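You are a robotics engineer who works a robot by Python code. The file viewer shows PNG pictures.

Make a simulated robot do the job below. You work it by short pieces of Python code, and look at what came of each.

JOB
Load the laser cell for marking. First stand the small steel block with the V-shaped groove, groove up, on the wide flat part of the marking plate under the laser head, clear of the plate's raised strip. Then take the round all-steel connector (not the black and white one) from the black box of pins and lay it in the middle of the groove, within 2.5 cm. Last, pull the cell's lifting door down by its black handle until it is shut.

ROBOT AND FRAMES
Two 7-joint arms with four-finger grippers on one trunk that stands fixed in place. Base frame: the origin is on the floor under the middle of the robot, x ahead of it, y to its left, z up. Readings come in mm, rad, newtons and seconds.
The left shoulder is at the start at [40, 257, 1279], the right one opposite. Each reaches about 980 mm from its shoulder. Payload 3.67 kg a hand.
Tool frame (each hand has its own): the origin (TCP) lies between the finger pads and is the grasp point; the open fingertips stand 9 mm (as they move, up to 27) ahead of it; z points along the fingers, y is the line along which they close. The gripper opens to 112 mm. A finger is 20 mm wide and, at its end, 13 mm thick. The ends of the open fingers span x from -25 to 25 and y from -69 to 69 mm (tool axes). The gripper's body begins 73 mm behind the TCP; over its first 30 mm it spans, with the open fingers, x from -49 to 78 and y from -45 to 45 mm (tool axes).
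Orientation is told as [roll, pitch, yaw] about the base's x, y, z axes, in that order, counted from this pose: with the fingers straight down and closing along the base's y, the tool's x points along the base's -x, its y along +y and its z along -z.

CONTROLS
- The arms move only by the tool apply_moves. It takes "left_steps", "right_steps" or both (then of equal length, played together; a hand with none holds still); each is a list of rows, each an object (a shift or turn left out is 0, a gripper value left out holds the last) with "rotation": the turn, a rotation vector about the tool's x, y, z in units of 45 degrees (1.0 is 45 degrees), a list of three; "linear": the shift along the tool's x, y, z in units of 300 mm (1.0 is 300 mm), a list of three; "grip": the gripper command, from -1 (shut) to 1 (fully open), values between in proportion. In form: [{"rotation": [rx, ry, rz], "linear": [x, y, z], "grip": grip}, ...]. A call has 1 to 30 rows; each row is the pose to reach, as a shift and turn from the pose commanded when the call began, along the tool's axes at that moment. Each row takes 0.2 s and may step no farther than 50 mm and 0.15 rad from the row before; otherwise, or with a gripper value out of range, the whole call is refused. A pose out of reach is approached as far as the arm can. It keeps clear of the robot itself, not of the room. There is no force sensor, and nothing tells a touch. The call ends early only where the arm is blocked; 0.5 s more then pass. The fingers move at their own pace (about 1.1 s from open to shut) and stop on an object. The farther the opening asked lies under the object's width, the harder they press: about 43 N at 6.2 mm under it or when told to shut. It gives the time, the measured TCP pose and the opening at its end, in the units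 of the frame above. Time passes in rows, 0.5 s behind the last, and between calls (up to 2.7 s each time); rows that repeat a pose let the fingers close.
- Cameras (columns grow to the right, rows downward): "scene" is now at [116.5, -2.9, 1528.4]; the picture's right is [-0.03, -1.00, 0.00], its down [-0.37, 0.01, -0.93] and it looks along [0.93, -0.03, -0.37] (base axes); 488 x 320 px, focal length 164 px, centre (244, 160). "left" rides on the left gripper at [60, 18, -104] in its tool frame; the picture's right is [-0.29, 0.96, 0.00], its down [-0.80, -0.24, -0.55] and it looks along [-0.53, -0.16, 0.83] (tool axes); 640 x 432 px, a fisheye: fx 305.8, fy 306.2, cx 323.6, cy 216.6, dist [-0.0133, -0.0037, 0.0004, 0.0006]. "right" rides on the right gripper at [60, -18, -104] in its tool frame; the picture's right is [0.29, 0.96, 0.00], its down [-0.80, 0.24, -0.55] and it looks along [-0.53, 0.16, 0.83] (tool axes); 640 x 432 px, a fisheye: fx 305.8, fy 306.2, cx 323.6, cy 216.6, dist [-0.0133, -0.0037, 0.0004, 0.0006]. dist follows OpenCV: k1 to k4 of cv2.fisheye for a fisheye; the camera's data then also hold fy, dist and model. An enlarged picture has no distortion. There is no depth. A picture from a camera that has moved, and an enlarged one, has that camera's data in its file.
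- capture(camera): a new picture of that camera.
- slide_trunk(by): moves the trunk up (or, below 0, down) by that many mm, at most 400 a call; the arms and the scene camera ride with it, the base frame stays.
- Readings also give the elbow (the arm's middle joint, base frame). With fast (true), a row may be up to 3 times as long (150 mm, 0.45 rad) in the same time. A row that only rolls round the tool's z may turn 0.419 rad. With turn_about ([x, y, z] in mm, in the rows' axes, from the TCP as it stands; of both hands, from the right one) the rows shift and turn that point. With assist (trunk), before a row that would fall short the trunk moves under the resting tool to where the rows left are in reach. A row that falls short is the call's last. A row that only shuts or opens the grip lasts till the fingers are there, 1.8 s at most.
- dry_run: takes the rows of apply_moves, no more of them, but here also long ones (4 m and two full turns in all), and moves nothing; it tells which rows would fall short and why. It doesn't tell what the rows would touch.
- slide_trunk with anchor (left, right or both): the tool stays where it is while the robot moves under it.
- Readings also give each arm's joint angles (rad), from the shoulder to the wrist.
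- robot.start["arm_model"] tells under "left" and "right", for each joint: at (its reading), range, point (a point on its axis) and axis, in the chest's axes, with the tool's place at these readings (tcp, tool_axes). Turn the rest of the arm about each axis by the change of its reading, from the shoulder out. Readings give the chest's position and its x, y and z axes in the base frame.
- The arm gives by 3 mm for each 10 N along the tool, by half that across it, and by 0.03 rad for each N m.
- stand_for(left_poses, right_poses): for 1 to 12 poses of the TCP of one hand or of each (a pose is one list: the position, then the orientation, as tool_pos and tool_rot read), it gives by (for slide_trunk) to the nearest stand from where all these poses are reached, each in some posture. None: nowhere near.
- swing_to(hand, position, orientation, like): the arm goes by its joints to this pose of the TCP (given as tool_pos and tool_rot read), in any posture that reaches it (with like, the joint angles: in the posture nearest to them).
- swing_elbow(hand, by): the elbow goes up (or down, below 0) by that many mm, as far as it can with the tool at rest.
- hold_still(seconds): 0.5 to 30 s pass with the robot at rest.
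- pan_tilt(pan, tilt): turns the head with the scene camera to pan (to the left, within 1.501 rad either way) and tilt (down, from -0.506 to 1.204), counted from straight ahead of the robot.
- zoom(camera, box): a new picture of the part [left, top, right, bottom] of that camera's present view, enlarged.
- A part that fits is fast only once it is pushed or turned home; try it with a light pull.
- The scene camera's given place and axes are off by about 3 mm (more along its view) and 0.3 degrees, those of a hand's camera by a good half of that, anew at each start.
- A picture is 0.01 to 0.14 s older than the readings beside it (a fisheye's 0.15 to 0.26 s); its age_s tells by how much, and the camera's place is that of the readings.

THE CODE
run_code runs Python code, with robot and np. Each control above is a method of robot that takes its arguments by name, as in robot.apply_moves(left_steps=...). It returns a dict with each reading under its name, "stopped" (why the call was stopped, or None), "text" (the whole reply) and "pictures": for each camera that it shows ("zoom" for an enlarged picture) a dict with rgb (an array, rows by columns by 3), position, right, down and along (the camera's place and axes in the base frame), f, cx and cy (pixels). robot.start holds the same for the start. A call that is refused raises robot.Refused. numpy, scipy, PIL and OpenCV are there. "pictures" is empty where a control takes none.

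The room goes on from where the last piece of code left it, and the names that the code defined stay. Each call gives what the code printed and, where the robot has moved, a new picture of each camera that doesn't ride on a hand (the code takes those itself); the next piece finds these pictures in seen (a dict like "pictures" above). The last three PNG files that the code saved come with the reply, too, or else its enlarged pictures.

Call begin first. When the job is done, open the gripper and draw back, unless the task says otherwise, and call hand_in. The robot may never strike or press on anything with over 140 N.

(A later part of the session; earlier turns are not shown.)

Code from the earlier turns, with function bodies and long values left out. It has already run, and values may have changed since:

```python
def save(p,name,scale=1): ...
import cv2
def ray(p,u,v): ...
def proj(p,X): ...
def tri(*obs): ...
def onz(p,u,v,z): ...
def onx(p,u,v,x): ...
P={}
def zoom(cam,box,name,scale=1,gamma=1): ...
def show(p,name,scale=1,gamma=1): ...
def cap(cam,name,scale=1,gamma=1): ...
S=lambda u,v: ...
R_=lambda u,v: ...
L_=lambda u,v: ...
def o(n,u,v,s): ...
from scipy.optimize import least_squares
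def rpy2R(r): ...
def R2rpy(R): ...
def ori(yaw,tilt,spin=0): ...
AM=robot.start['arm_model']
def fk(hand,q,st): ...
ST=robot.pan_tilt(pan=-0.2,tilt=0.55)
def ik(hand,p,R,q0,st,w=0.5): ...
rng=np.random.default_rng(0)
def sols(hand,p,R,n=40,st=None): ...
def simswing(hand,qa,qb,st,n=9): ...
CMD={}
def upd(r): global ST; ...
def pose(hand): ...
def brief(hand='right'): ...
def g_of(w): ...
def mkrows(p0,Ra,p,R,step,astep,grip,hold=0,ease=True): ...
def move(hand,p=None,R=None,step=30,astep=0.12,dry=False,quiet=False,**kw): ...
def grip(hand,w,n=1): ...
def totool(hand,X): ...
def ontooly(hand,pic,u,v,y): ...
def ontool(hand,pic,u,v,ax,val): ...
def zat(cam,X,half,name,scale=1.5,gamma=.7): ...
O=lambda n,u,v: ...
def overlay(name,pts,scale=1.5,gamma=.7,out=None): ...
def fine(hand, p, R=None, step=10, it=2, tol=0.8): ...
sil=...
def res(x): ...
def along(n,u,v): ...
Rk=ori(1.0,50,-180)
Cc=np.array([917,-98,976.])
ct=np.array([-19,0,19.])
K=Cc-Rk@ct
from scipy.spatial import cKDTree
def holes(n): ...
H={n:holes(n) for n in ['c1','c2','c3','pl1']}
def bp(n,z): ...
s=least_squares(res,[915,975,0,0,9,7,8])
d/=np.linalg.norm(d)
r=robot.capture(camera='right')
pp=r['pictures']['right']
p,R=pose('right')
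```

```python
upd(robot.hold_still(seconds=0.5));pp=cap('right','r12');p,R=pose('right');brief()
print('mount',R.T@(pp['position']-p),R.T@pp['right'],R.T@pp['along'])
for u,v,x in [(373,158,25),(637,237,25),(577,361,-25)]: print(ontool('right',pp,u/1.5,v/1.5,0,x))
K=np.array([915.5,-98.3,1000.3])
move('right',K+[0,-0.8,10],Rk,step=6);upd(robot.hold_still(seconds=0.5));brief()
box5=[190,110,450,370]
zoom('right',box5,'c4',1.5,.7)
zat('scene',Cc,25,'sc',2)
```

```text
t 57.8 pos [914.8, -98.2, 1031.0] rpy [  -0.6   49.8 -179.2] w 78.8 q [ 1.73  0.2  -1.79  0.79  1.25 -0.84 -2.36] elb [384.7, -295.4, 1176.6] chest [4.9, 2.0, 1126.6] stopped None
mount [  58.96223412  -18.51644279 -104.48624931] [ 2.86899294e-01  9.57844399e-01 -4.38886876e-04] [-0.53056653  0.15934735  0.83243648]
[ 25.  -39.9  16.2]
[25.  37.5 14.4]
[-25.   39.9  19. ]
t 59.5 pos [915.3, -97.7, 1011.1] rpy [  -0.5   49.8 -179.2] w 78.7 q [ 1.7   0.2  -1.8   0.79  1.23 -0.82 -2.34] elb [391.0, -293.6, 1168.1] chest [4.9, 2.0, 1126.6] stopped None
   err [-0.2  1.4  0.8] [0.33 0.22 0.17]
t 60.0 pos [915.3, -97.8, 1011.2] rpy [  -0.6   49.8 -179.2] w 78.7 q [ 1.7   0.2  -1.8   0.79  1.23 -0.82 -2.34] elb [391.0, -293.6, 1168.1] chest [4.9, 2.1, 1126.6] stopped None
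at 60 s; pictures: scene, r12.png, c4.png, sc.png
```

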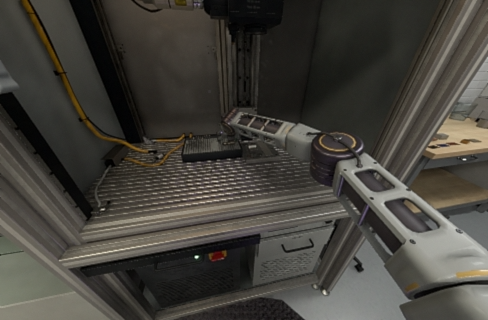

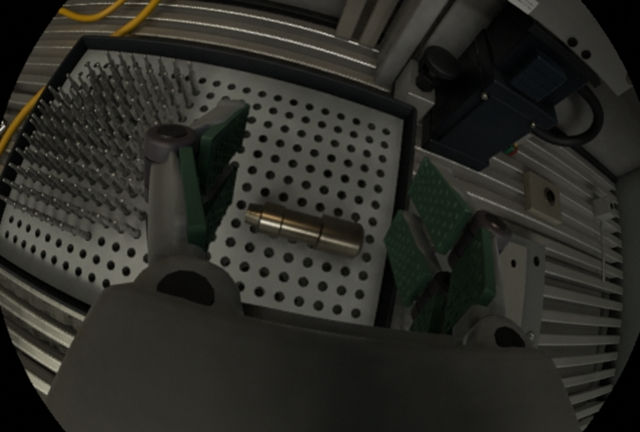

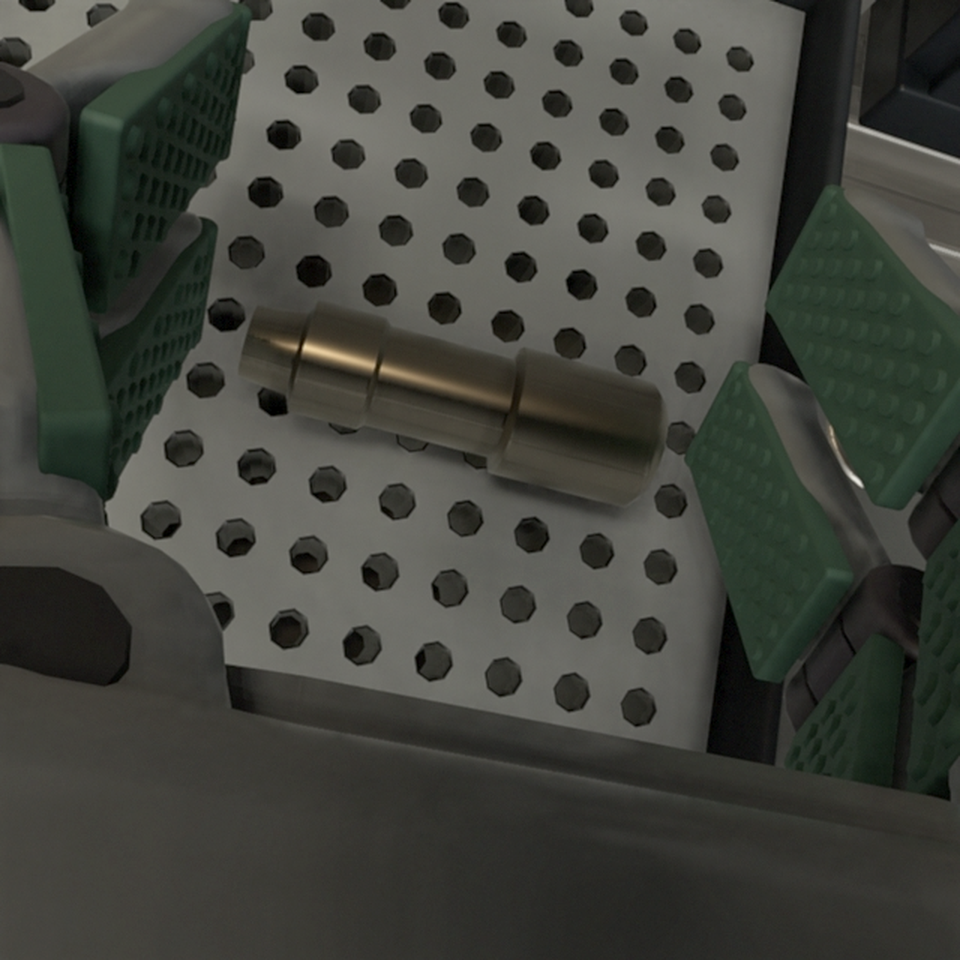

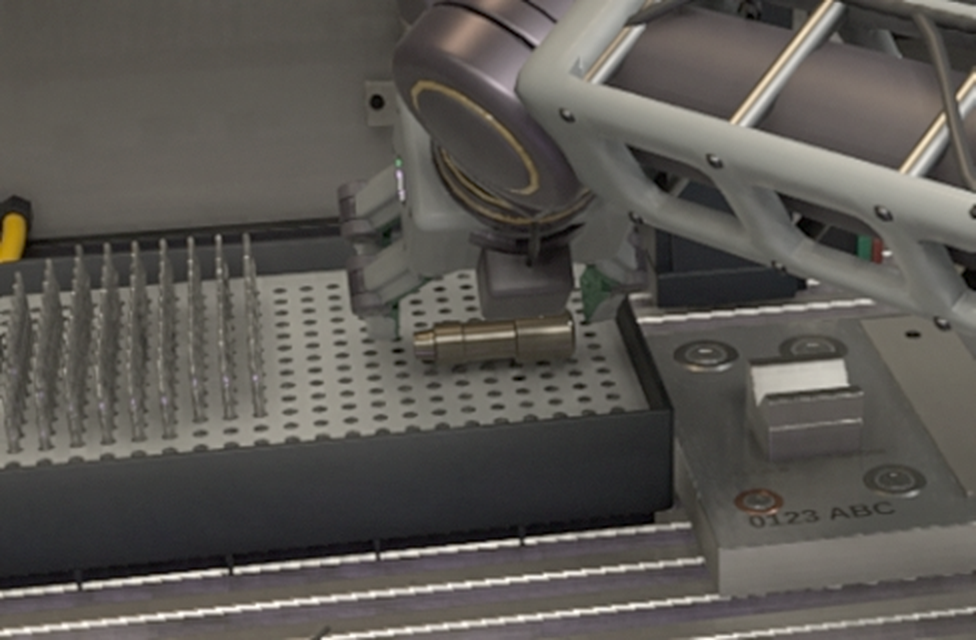

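```python
K=np.array([916.5,-98.6,999.8])
move('right',K+[0,-1.2,3],Rk,step=4);upd(robot.hold_still(seconds=0.5));brief()
move('right',K+[0,-1.2,-0.6],Rk,step=4);upd(robot.hold_still(seconds=0.5));brief()
zoom('right',box5,'c5',1.5,.7)
zat('scene',Cc,20,'sc',2)
```

```text
t 60.7 pos [917.0, -98.2, 1002.3] rpy [  -0.6   49.8 -179.2] w 78.7 q [ 1.7   0.2  -1.8   0.79  1.22 -0.81 -2.34] elb [389.2, -293.6, 1165.4] chest [5.0, 2.0, 1126.6] stopped None
   err [ 0.5  1.6 -0.5] [0.37 0.22 0.22]
t 61.2 pos [916.9, -98.3, 1002.8] rpy [  -0.6   49.8 -179.2] w 78.7 q [ 1.7   0.2  -1.8   0.79  1.22 -0.81 -2.34] elb [391.1, -293.0, 1165.0] chest [4.9, 2.0, 1126.6] stopped None
t 61.8 pos [916.4, -97.8, 997.2] rpy [  -0.5   49.8 -179.2] w 78.7 q [ 1.69  0.19 -1.82  0.79  1.22 -0.79 -2.32] elb [388.4, -294.6, 1166.8] chest [5.2, 1.7, 1131.6] stopped None
   err [-0.1  2.  -2. ] [0.33 0.22 0.17]
t 62.3 pos [916.0, -98.7, 1000.6] rpy [  -0.6   49.8 -179.2] w 78.7 q [ 1.69  0.2  -1.82  0.79  1.22 -0.79 -2.32] elb [389.8, -292.9, 1167.2] chest [5.2, 1.7, 1131.6] stopped None
at 62 s; pictures: scene, c5.png, sc.png
```

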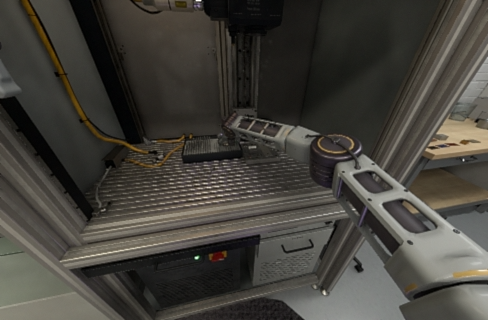

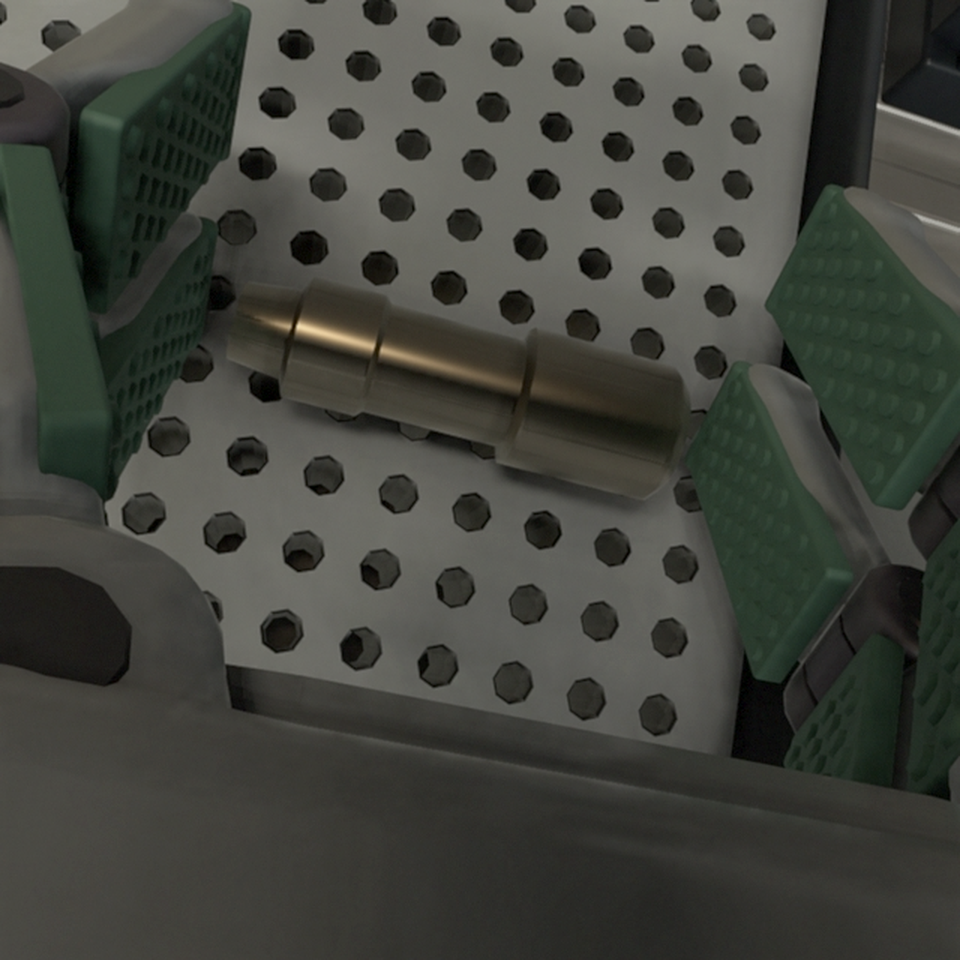

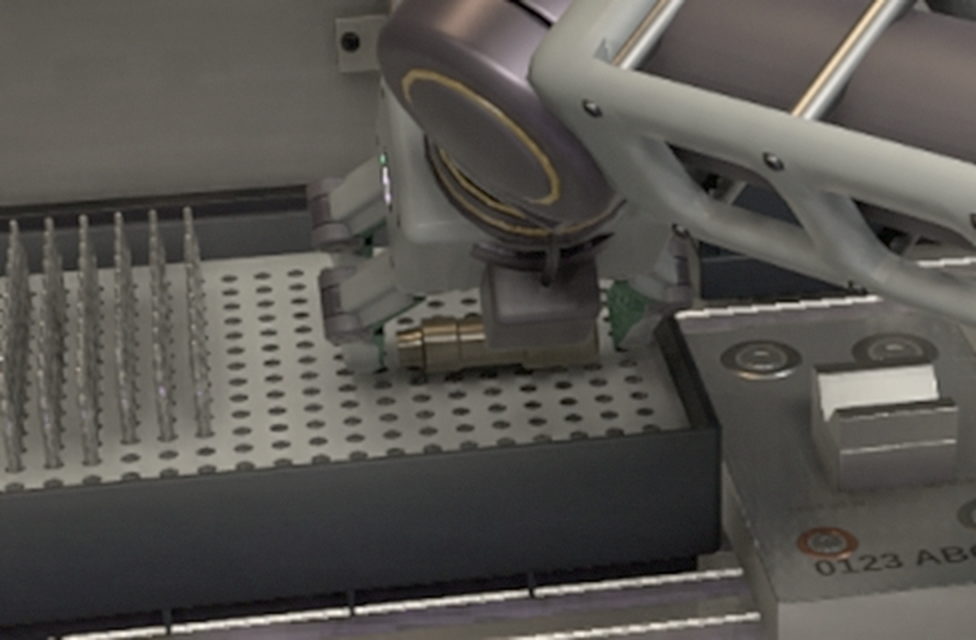

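```python
pc,Rc=CMD['right']
print(Rc.T@(onz(*O('c5',233,322),973.5)-pc),Rc.T@(onz(*O('c5',678,438),974.3)-pc))
grip('right',73);grip('right',67);grip('right',60,2)
zoom('right',box5,'c6',1.5,.7)
zat('scene',Cc,20,'sc',2)
```

```text
[-19.15719302 -35.79105701  17.15144874] [-19.1368239   34.20351738  15.93114466]
width 72.9 [915.8, -99.9, 998.1] None
width 68.4 [915.6, -99.5, 998.2] None
width 67.9 [915.3, -99.9, 998.3] None
at 64 s; pictures: scene, c6.png, sc.png
```

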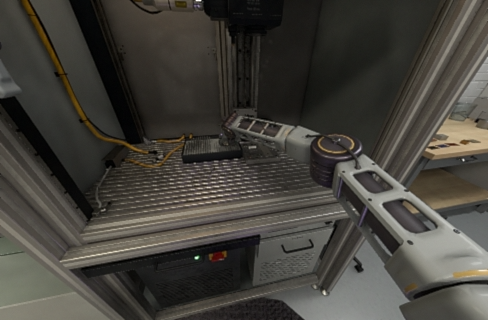

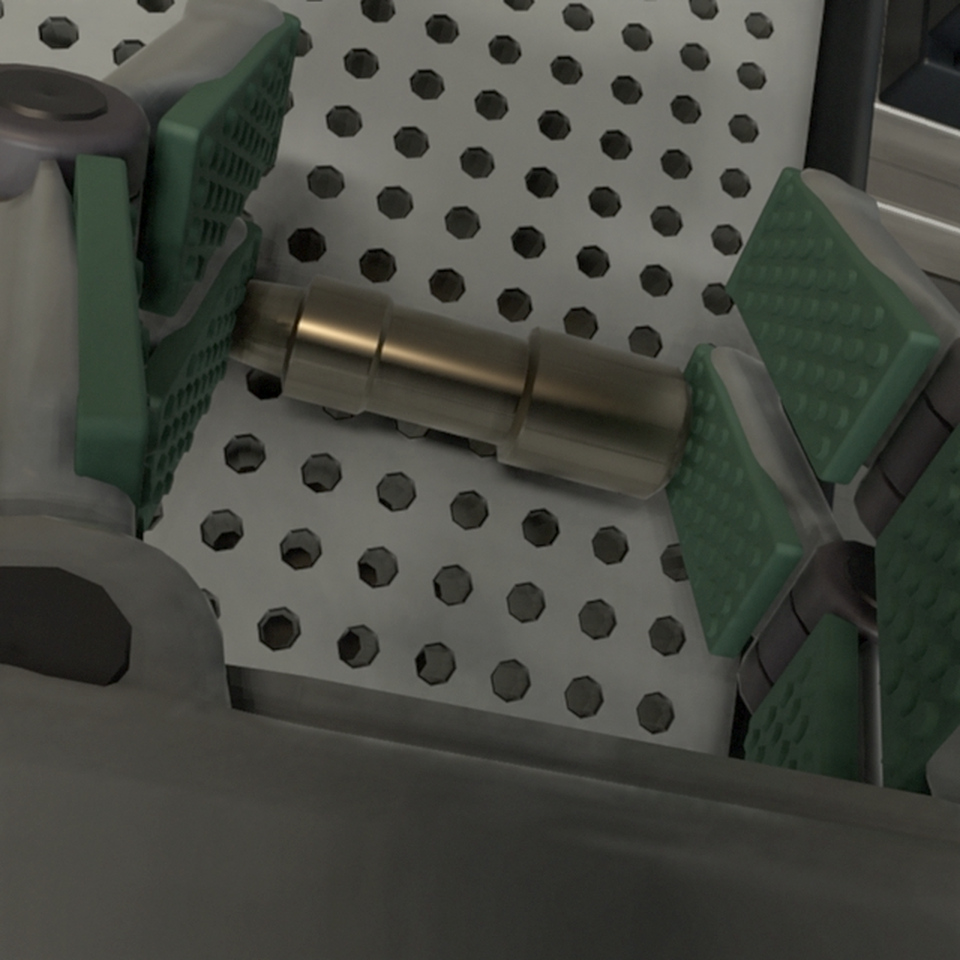

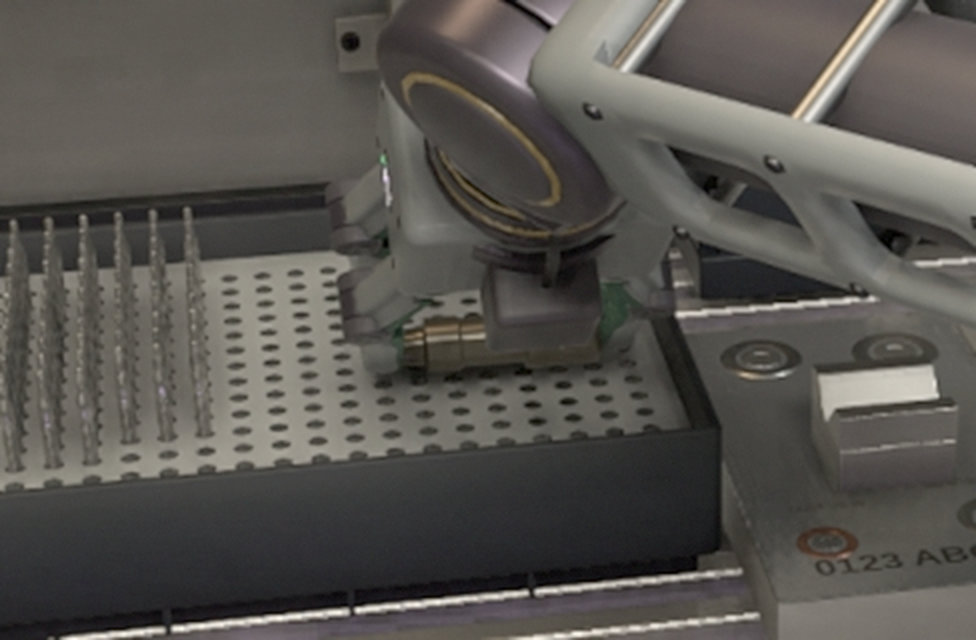

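```python
pc,Rc=CMD['right']
move('right',pc+[0,0,12],step=4)
zoom('right',box5,'c7',1.5,.7)
if ST['right_grip_width']>66:
    move('right',pc+[-15,0,45],step=10)
    zoom('right',box5,'c8',1.5,.7)
```

```text
t 65.3 pos [916.8, -98.0, 1010.9] rpy [  -0.2   49.8 -178.9] w 67.9 q [ 1.7   0.19 -1.81  0.79  1.23 -0.81 -2.34] elb [387.7, -293.0, 1169.8] chest [5.2, 1.7, 1131.6] stopped None
   err [ 0.3  1.8 -0.3] [0.14 0.16 0.24]
t 66.6 pos [901.1, -98.7, 1044.8] rpy [  -0.2   49.9 -178.9] w 67.9 q [ 1.76  0.25 -1.79  0.9   1.22 -0.87 -2.3 ] elb [382.3, -315.1, 1191.6] chest [5.1, 1.5, 1131.6] stopped None
   err [-0.4  1.1  0.6] [0.15 0.1  0.24]
at 67 s; pictures: scene, c7.png, c8.png
```

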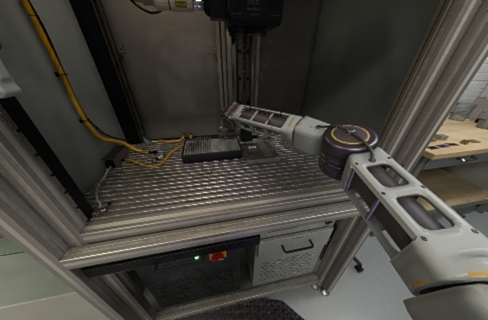

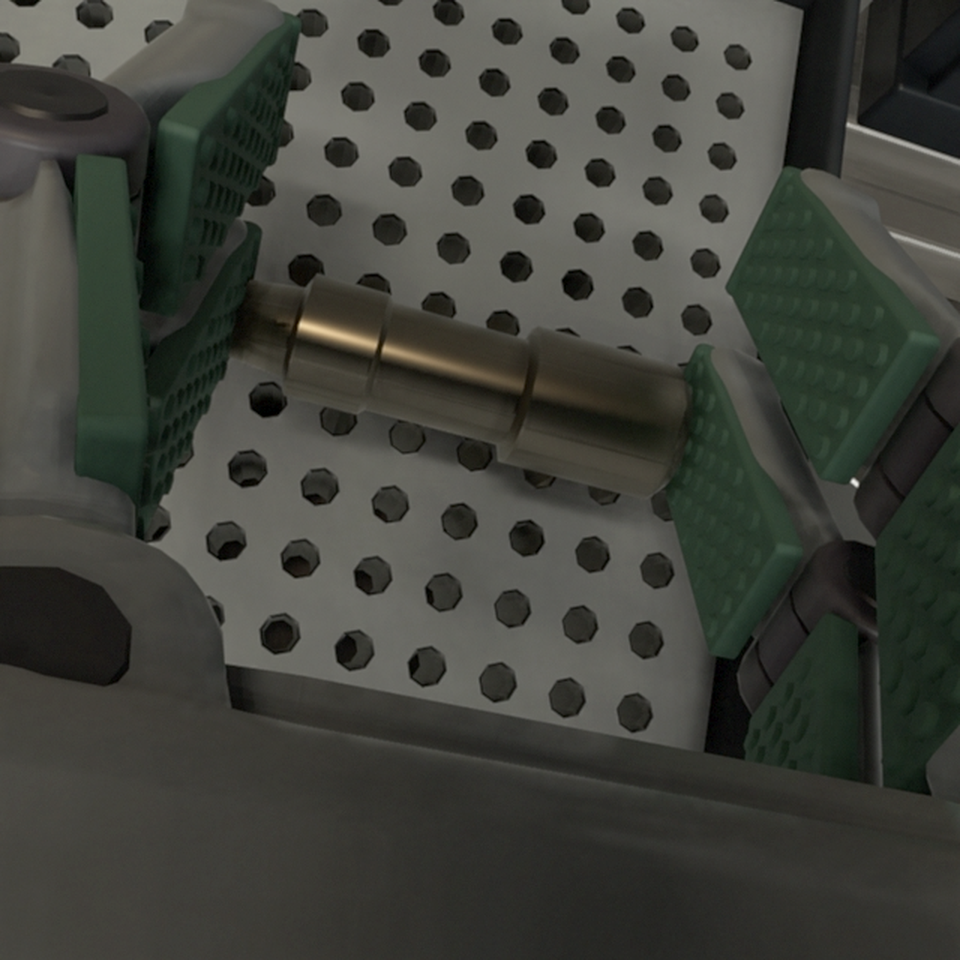

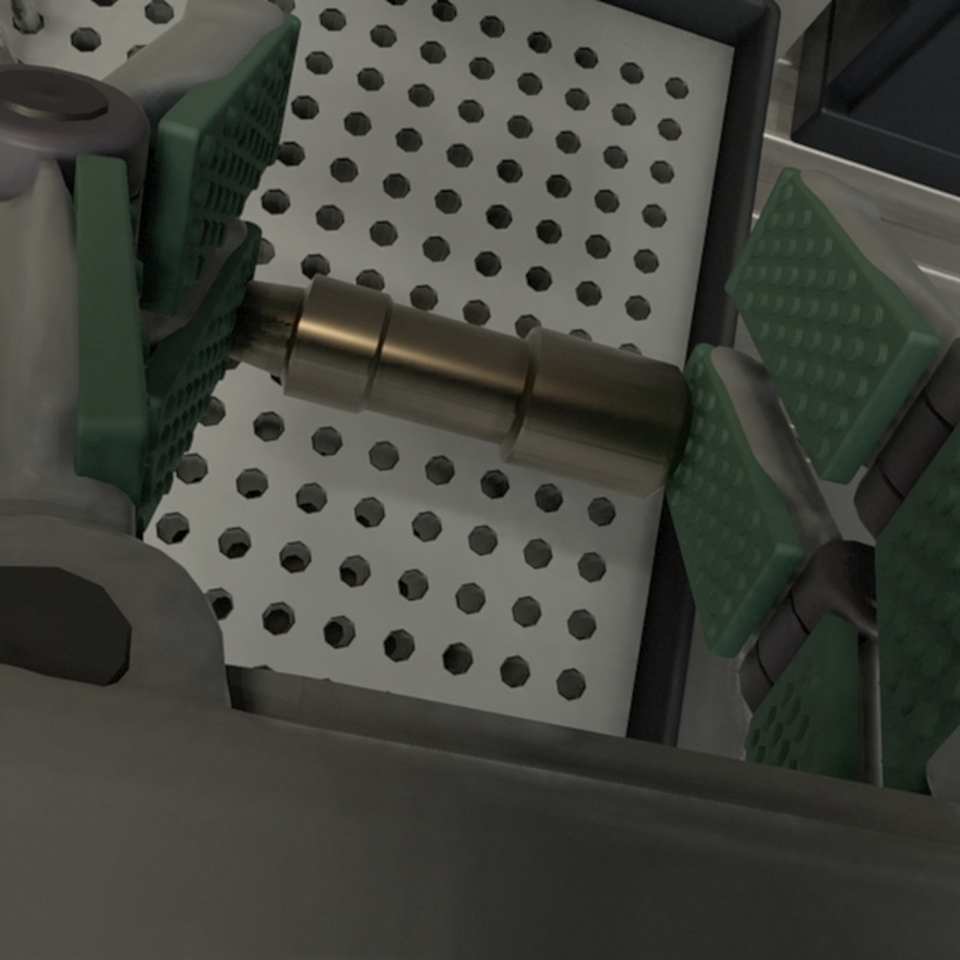

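```python
Rq=ori(0.4,50,-180);ct=np.array([-19.2,0,16.5])
Q=np.array([862.4,-221.4,972.4])-Rq@ct;print(Q)
move('right',Q+[0,-1,45],Rq,step=15)
zoom('right',box5,'c9',1.5,.7)
move('right',Q+[0,-1,14],Rq,step=8);upd(robot.hold_still(seconds=0.5));brief()
zoom('right',box5,'c10',1.5,.7)
zat('scene',[862,-221,972],22,'sc',2)
```

```text
[ 862.10179606 -221.40208189  997.71404887]
t 69.1 pos [862.1, -222.1, 1042.6] rpy [  -0.3   49.9 -179.9] w 67.9 q [ 1.83  0.59 -1.84  1.23  1.2  -0.84 -2.29] elb [342.5, -429.8, 1201.0] chest [5.4, -0.4, 1128.9] stopped None
   err [-0.   0.3 -0.1] [ 0.18  0.1  -0.09]
t 70.8 pos [860.7, -221.7, 1011.6] rpy [  -0.3   49.9 -179.9] w 67.9 q [ 1.78  0.59 -1.85  1.24  1.15 -0.82 -2.24] elb [343.8, -425.2, 1186.9] chest [5.4, -0.6, 1128.9] stopped None
   err [-1.4  0.7 -0.1] [ 0.18  0.1  -0.09]
t 71.3 pos [860.7, -221.6, 1011.5] rpy [  -0.3   49.9 -179.9] w 67.9 q [ 1.78  0.59 -1.85  1.24  1.14 -0.82 -2.24] elb [343.8, -425.2, 1186.9] chest [5.4, -0.5, 1128.9] stopped None
at 71 s; pictures: scene, c9.png, c10.png, sc.png
```

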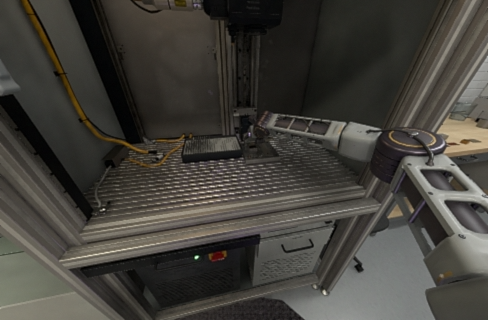

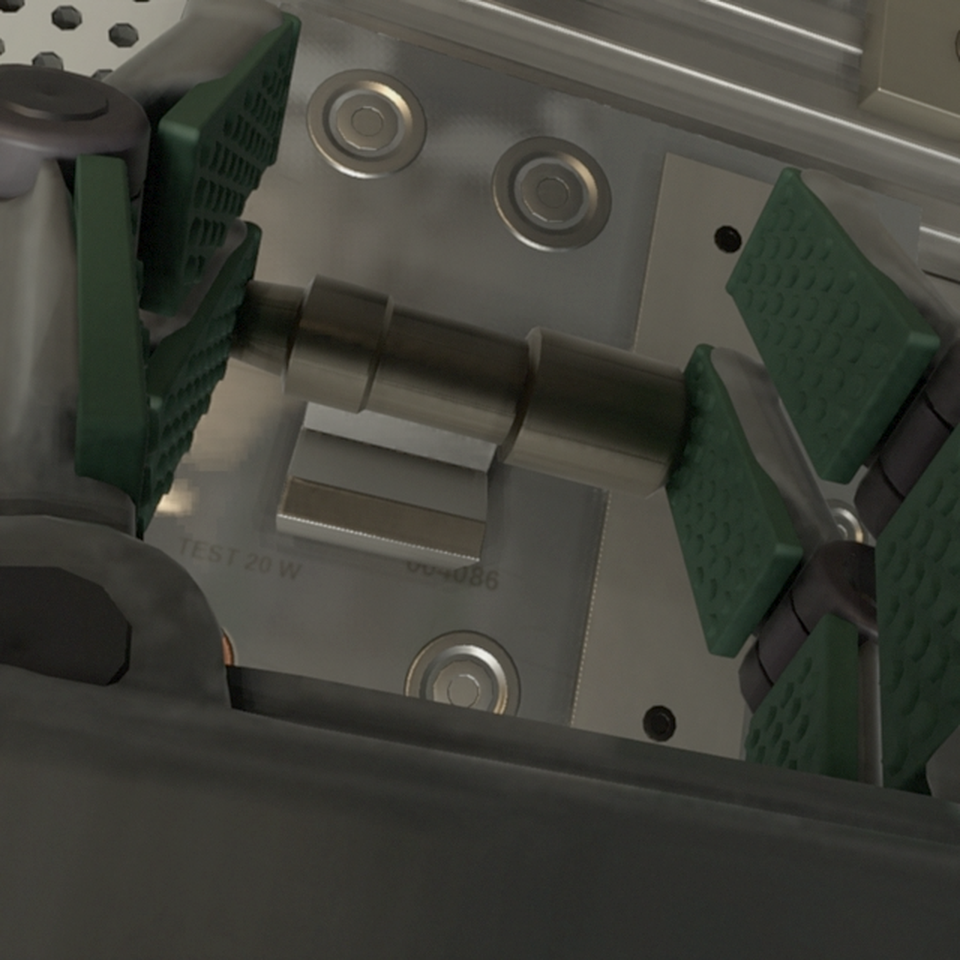

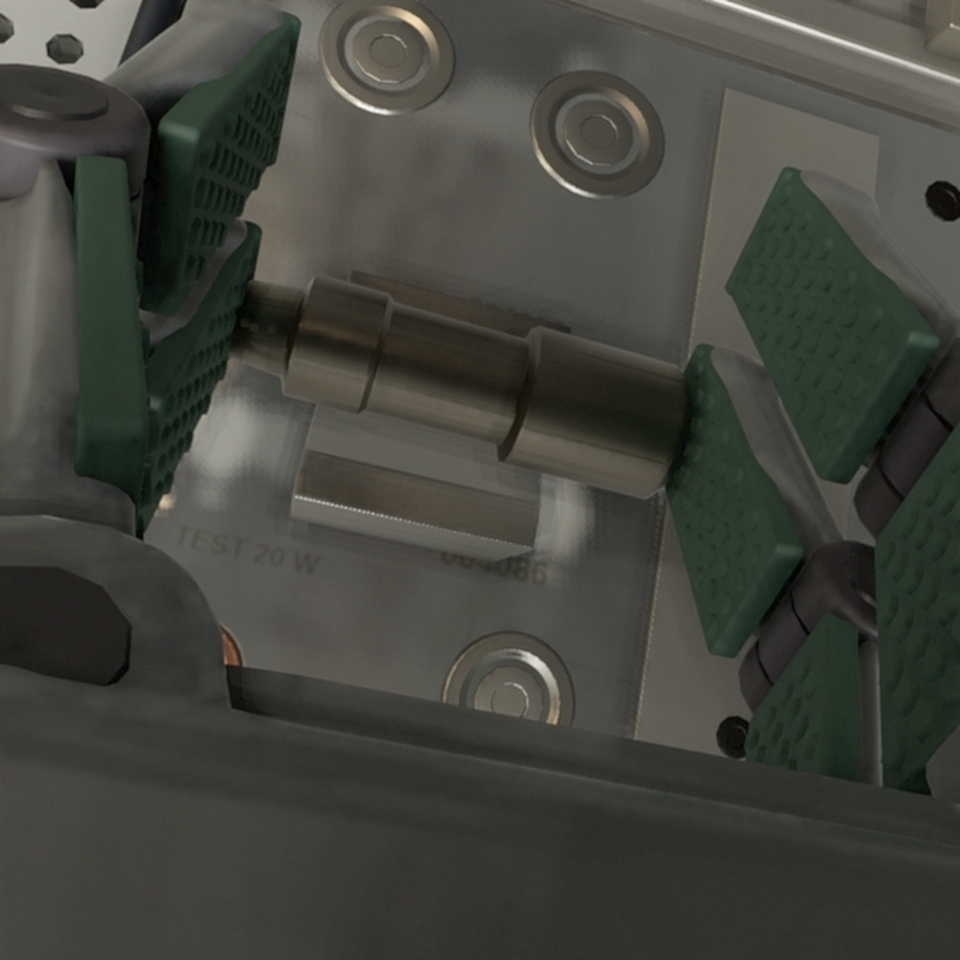

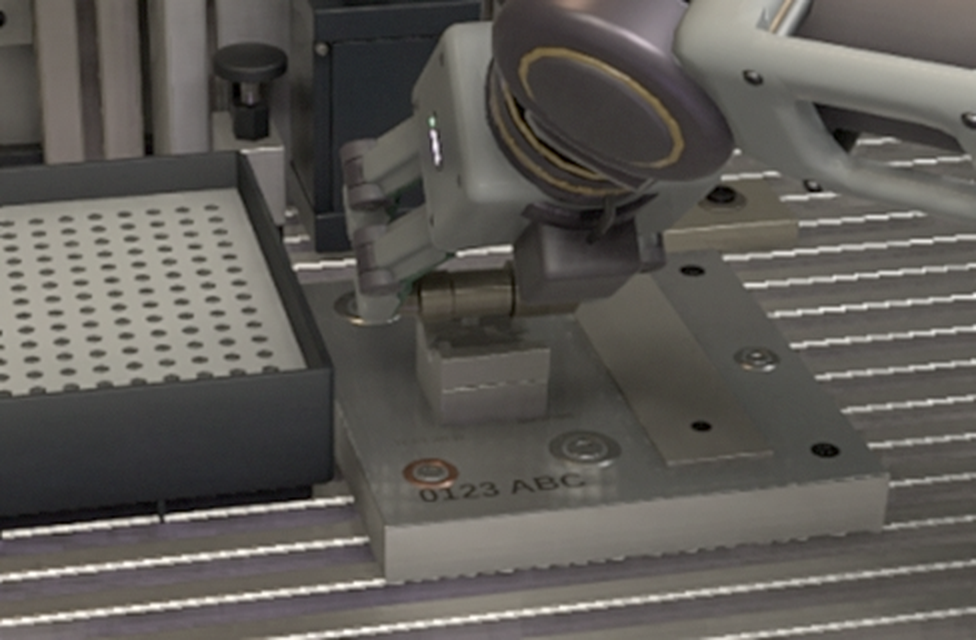

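```python
cs=[onz(*O('c10',u,v),969.5) for u,v in [(293,496),(534,547),(353,271),(571,326)]];print(cs,np.mean(cs,0))
cn=[onz(*O('c10',u,v),986.3) for u,v in [(312,277),(284,394),(536,327),(501,459),(678,364),(645,496)]];print(cn)
ax=np.mean(cn,0)[0];dx=np.mean(cs,0)[0]-ax;print('dx',dx)
Q2=Q+[dx,0.5,0]
for dz in [5,2,0,-1.5]:
    move('right',Q2+[0,0,dz],Rq,step=3,quiet=True);upd(robot.hold_still(seconds=0.5))
    p,R=pose('right');print(dz,p,'axis',(p+R@ct).round(1),np.degrees(ST['right_tool_rot']).round(1),ST['right_grip_width'])
    if dz==2: zoom('right',box5,'c11',1.5,.7)
zoom('right',box5,'c12',1.5,.7)
zat('scene',[862,-221,972],22,'sc',2)
```

```text
[array([ 841.9, -201.5,  969.5]), array([ 842.6, -241.7,  969.5]), array([ 881.6, -201.6,  969.5]), array([ 882.3, -241.1,  969.5])] [ 862.1   -221.475  969.5  ]
[array([ 872.3, -196.2,  986.3]), array([ 853.6, -196.8,  986.3]), array([ 873.9, -231.5,  986.3]), array([ 851.9, -230.2,  986.3]), array([ 874. , -255.6,  986.3]), array([ 851.6, -253.4,  986.3])]
dx -0.7833333333336441
5 [ 861.4 -219.3 1002.6] axis [ 861.7 -219.2  977.3] [  -0.3   49.9 -179.9] 67.9
2 [ 860.5 -219.9 1000.7] axis [ 860.8 -219.8  975.4] [  -0.3   49.9 -180. ] 67.9
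0 [ 860.4 -219.8 1000.7] axis [ 860.7 -219.7  975.4] [  -0.3   50.  -179.7] 67.9
-1.5 [ 860.4 -219.7 1000.6] axis [ 860.8 -219.7  975.3] [-1.000e-01  5.010e+01 -1.798e+02] 67.9
at 76 s; pictures: scene, c11.png, c12.png, sc.png
```

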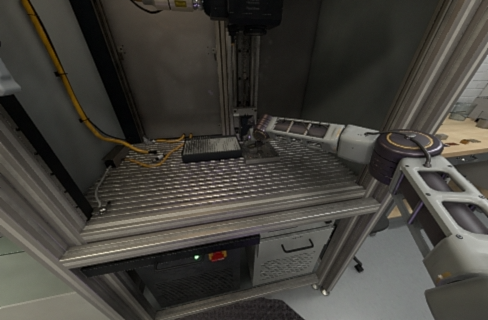

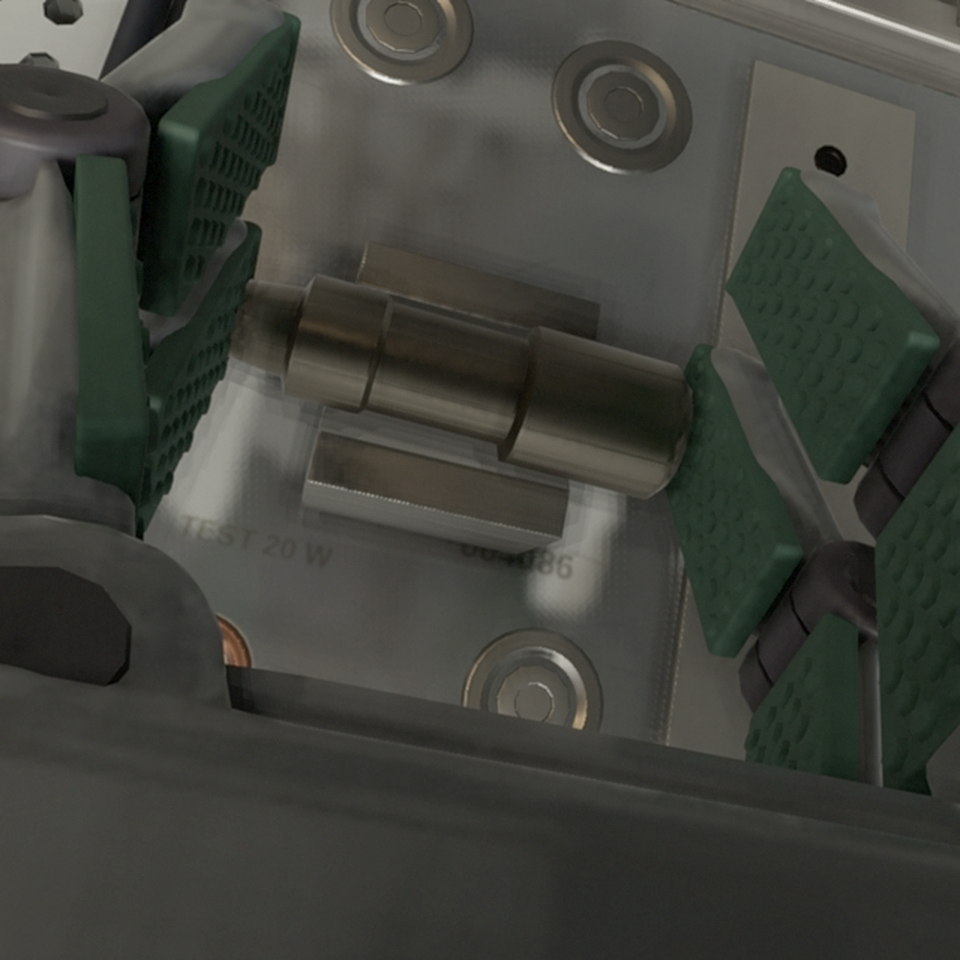

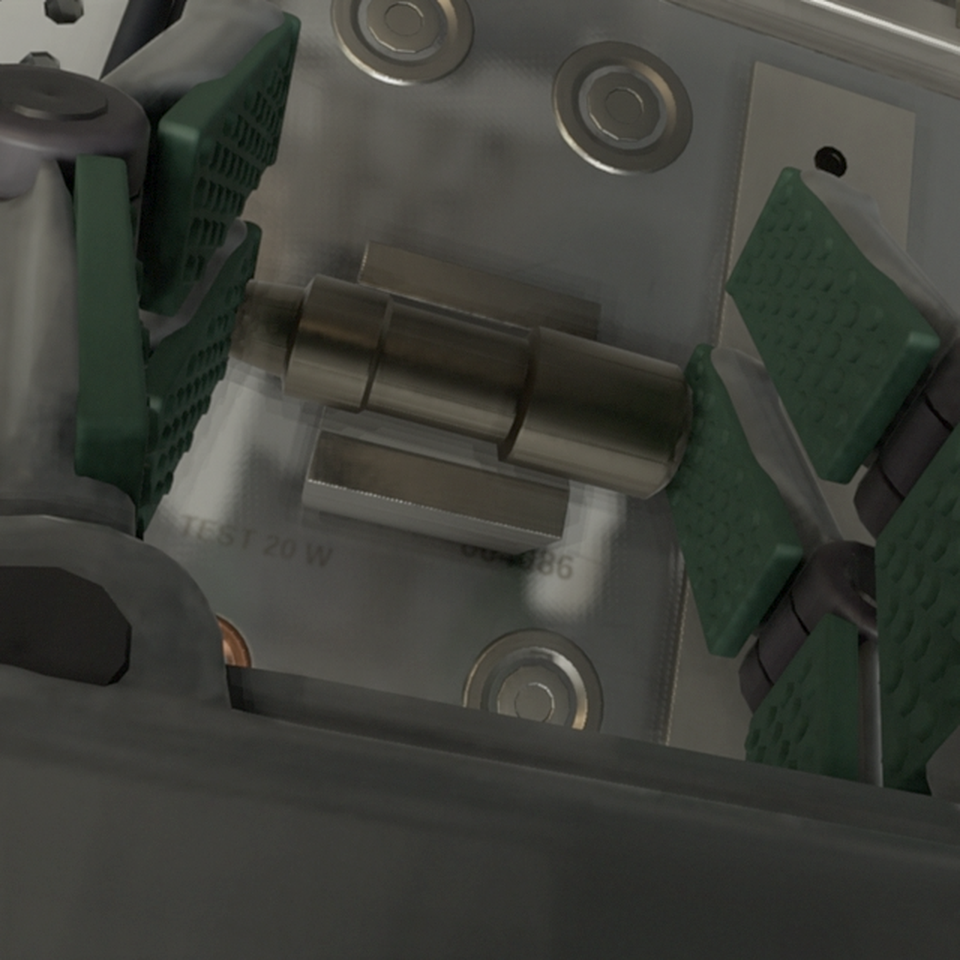

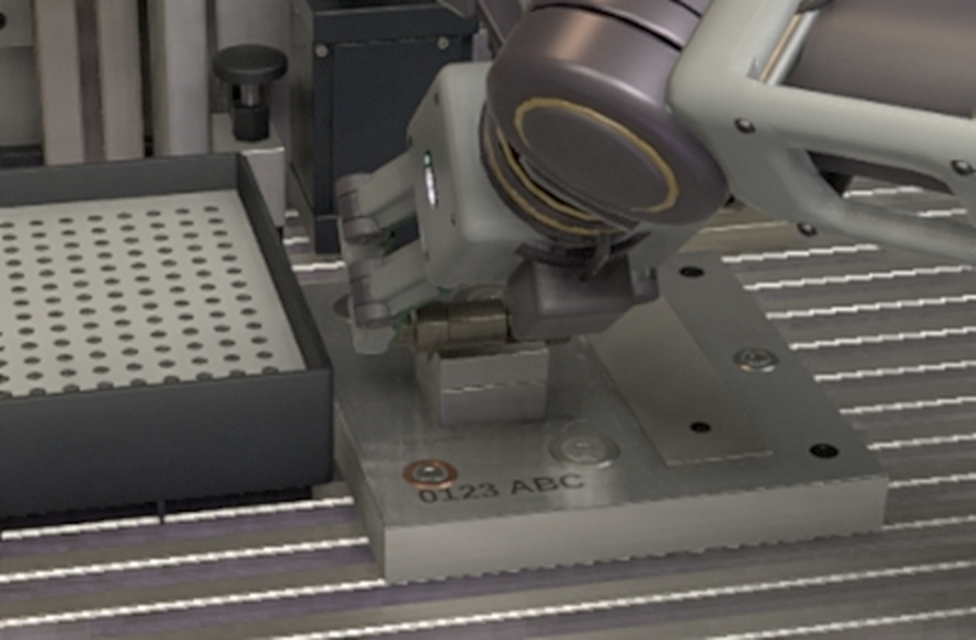

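```python
move('right',Q2+[0,0,2],Rq,step=3,quiet=True)
grip('right',66);grip('right',71);grip('right',76);grip('right',82)
upd(robot.hold_still(seconds=1))
zoom('right',box5,'c13',1.5,.7)
pc,Rc=CMD['right']
move('right',pc+[-5,0,40],step=8)
move('right',pc+[-40,0,65],step=15)
zat('right',[862,-221,972],80,'c14')
zat('scene',[862,-221,965],20,'sc',2)
```

```text
width 67.9 [860.6, -219.5, 1000.5] None
width 70.9 [861.5, -219.5, 999.6] None
width 75.7 [861.7, -220.0, 999.9] None
width 81.7 [861.2, -219.8, 999.5] None
t 81.9 pos [855.7, -219.8, 1041.3] rpy [ -0.9  49.6 179.8] w 81.7 q [ 1.84  0.6  -1.85  1.26  1.2  -0.85 -2.27] elb [337.7, -430.1, 1200.0] chest [4.2, -0.1, 1127.4] stopped None
   err [-0.6  1.1  1.6] [0.55 0.38 0.05]
t 83.0 pos [821.1, -219.5, 1065.8] rpy [ -1.   49.8 179.6] w 81.7 q [ 1.89  0.68 -1.84  1.42  1.17 -0.92 -2.22] elb [321.4, -455.2, 1209.2] chest [4.3, -0.2, 1127.3] stopped None
   err [-0.2  1.4  1.1] [ 0.63  0.21 -0.03]
at 83 s; pictures: scene, c13.png, c14.png, sc.png
```

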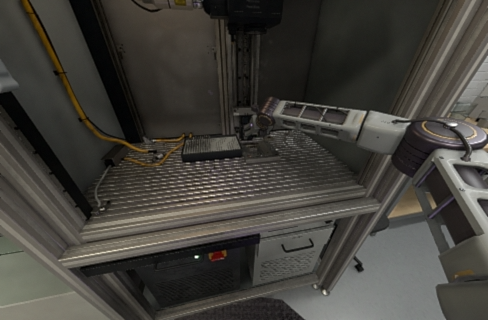

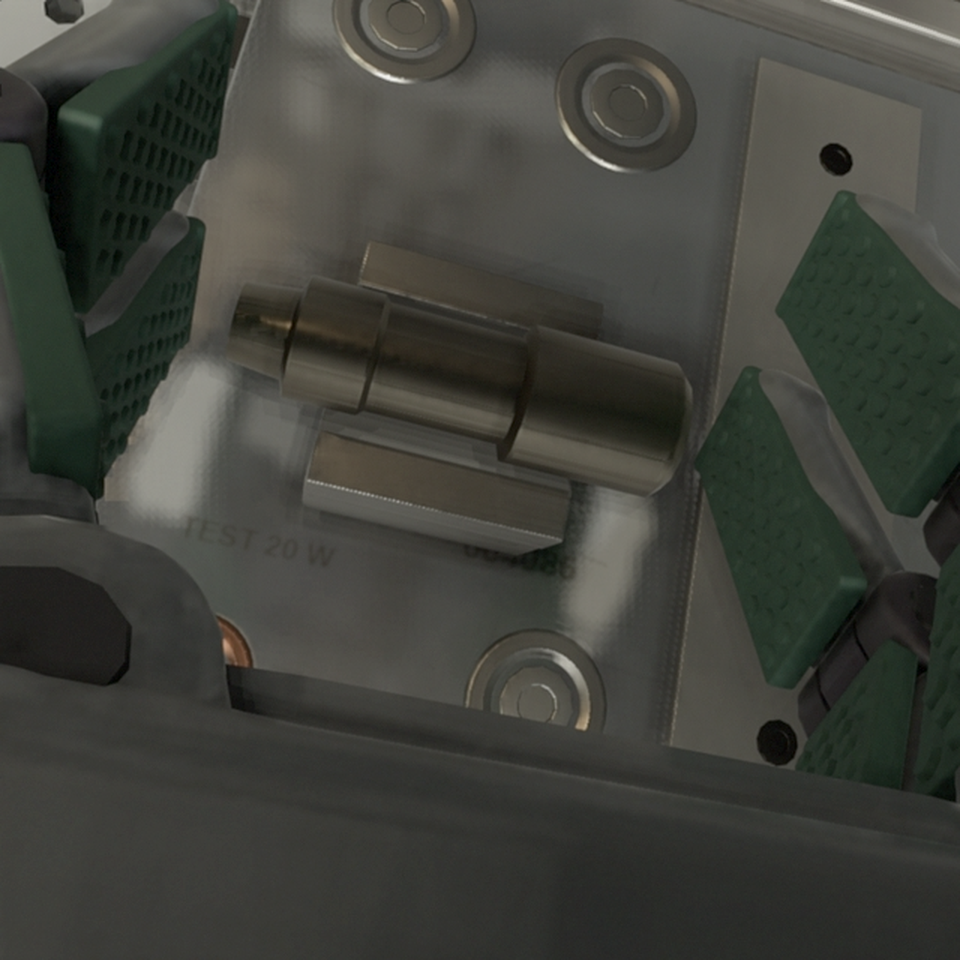

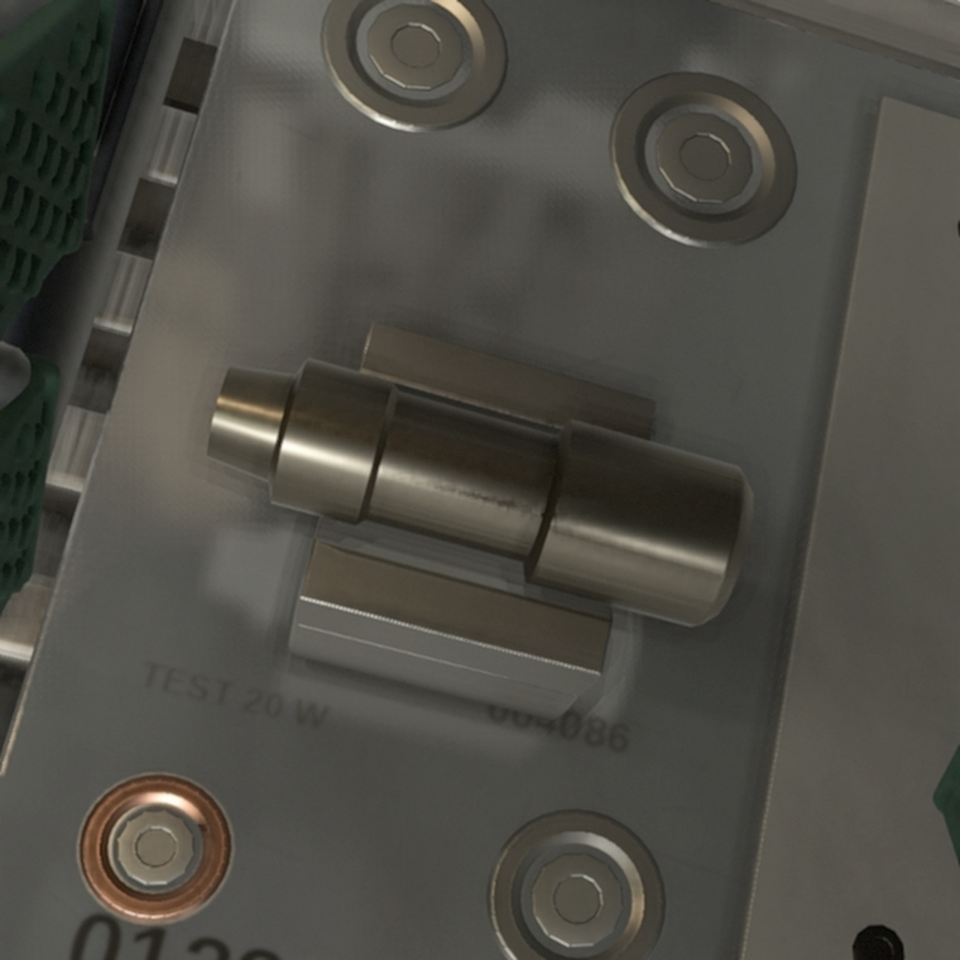

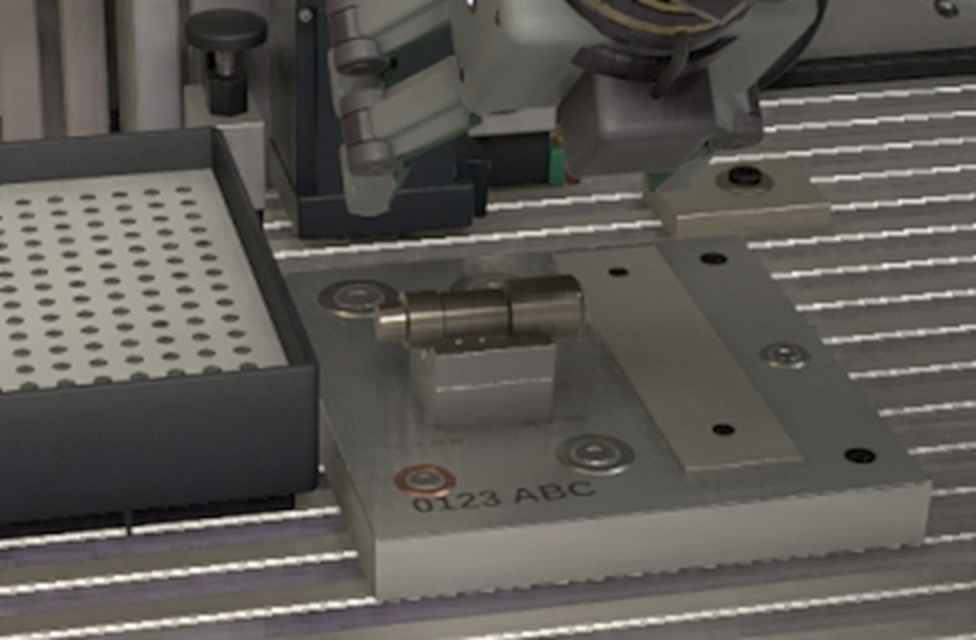

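```python
e1=onz(*O('c14',215,412),973);e2=onz(*O('c14',735,545),974.5);cs=[onz(*O('c14',u,v),969.5) for u,v in [(300,597),(600,673),(372,323),(656,401)]]
print('connector mid',(e1+e2)/2,'groove mid',np.mean(cs,0))
move('right',[680,-225,1130],ori(0,50,-180),step=25)
move('right',[560,-230,1180],ori(0,60,-90),step=25)
def margin(hand,q):
    g=np.array(AM[hand]['range']);return np.minimum(q-g[:,0],g[:,1]-q).min()
def sols(hand,p,R,n=20):
    g=np.array(AM[hand]['range']);out=[]
    for i in range(n):
        q,e=ik(hand,np.array(p,float),R,rng.uniform(g[:,0],g[:,1]),ST,w=0.05)
        if e<1: out.append(q)
    return sorted(out,key=lambda q:-margin(hand,q))
cz=ST['chest position'][2]
for hand,yaw,tilt,y in [('left',-30,90,-108),('left',-20,90,-108),('left',-20,75,-108),('right',0,90,-40),('right',0,65,-108),('right',20,70,-60)]:
    for rel in [195,30]:
        R=ori(yaw,tilt,90);p=np.array([415,y,cz+rel])-R[:,2]*10
        s_=sols(hand,p,R,10)
        print(hand,yaw,tilt,y,rel,len(s_))
        for q in s_[:2]: print('    ',q.round(2),'elb',(fk(hand,q,ST)[2][3]-[0,0,cz]).round(),'wr',(fk(hand,q,ST)[2][5]-[0,0,cz]).round())
```

```text
connector mid [ 863.3  -218.9   973.75] groove mid [ 863.1 -220.3  969.5]
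t 85.0 pos [680.5, -224.8, 1129.3] rpy [ -0.2  49.8 179.8] w 81.7 q [ 2.08  0.96 -1.81  1.91  1.16 -1.15 -2.07] elb [243.6, -523.6, 1233.4] chest [3.9, 0.4, 1128.0] stopped None
   err [ 0.5  0.2 -0.7] [ 0.11  0.15 -0.07]
t 88.3 pos [560.4, -229.7, 1179.3] rpy [-59.9  -0.4  90.1] w 81.7 q [ 2.07  1.21 -1.6   2.31  1.05 -1.31 -0.39] elb [178.6, -574.5, 1200.6] chest [2.8, 0.9, 1128.2] stopped None
   err [ 0.4  0.3 -0.7] [0.4  0.13 0.13]
left -30 90 -108 195 4
     [ 2.58  0.51 -1.7   2.32  0.8  -1.11  0.29] elb [214. 401. 272.] wr [215.   8. 195.]
     [ 1.33  0.08 -0.84  2.32  0.22 -1.71 -0.68] elb [387. 261. -63.] wr [215.   8. 195.]
left -30 90 -108 30 7
     [ 0.56  0.05 -1.    2.49  2.8   1.4   2.15] elb [ 241.  249. -289.] wr [215.   8.  30.]
     [ 0.73  0.16 -1.05  2.49 -0.28 -1.46 -0.82] elb [ 285.  285. -251.] wr [215.   8.  30.]
left -20 90 -108 195 7
     [ 1.69  0.19 -1.06  2.26  0.36 -1.81 -0.33] elb [386. 297.  57.] wr [197. -29. 195.]
     [ 1.58  0.13 -1.01  2.26  0.27 -1.84 -0.43] elb [391. 277.  23.] wr [197. -29. 195.]
left -20 90 -108 30 6
     [ 2.81  0.02 -2.02  2.42  0.73 -1.33  0.96] elb [167. 236. 330.] wr [197. -29.  30.]
     [ 0.08 -0.31 -1.05  2.42 -0.78 -1.22 -1.35] elb [  83.  123. -323.] wr [197. -29.  30.]
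left -20 75 -108 195 1
     [ 2.66  0.41 -1.64  2.14  1.27 -1.21  0.09] elb [198. 367. 297.] wr [205. -31. 255.]
left -20 75 -108 30 7
     [ 2.2   0.32 -1.65  2.37  0.78 -1.51  0.32] elb [319. 336. 202.] wr [205. -31.  90.]
     [ 1.44  0.21 -1.23  2.37  0.32 -1.87 -0.25] elb [388. 302. -35.] wr [205. -31.  90.]
right 0 90 -40 195 6
     [ 2.22  0.6  -1.36  2.43 -2.34  1.87  0.05] elb [ 280. -429.  193.] wr [183. -40. 195.]
     [-0.23  2.57  1.27  2.43 -2.03  1.45  0.35] elb [ 121. -421.  302.] wr [183. -40. 195.]
right 0 90 -40 30 0
right 0 65 -108 195 6
     [-0.21  2.31  1.28  2.31 -1.54  1.38 -0.12] elb [ 103. -494.  254.] wr [ 205. -108.  293.]
     [ 0.32  2.57  0.78  2.31 -1.25  0.96 -0.2 ] elb [ -36. -428.  299.] wr [ 205. -108.  293.]
right 0 65 -108 30 0
right 20 70 -60 195 6
     [-0.66  2.19  1.67  2.37 -1.73  1.27 -0.29] elb [ 179. -524.  184.] wr [ 211. -134.  274.]
     [ 1.94  0.82 -0.95  2.37  1.23 -1.59  2.77] elb [ 274. -495.  111.] wr [ 211. -135.  274.]
right 20 70 -60 30 0
at 88 s; pictures: scene
```

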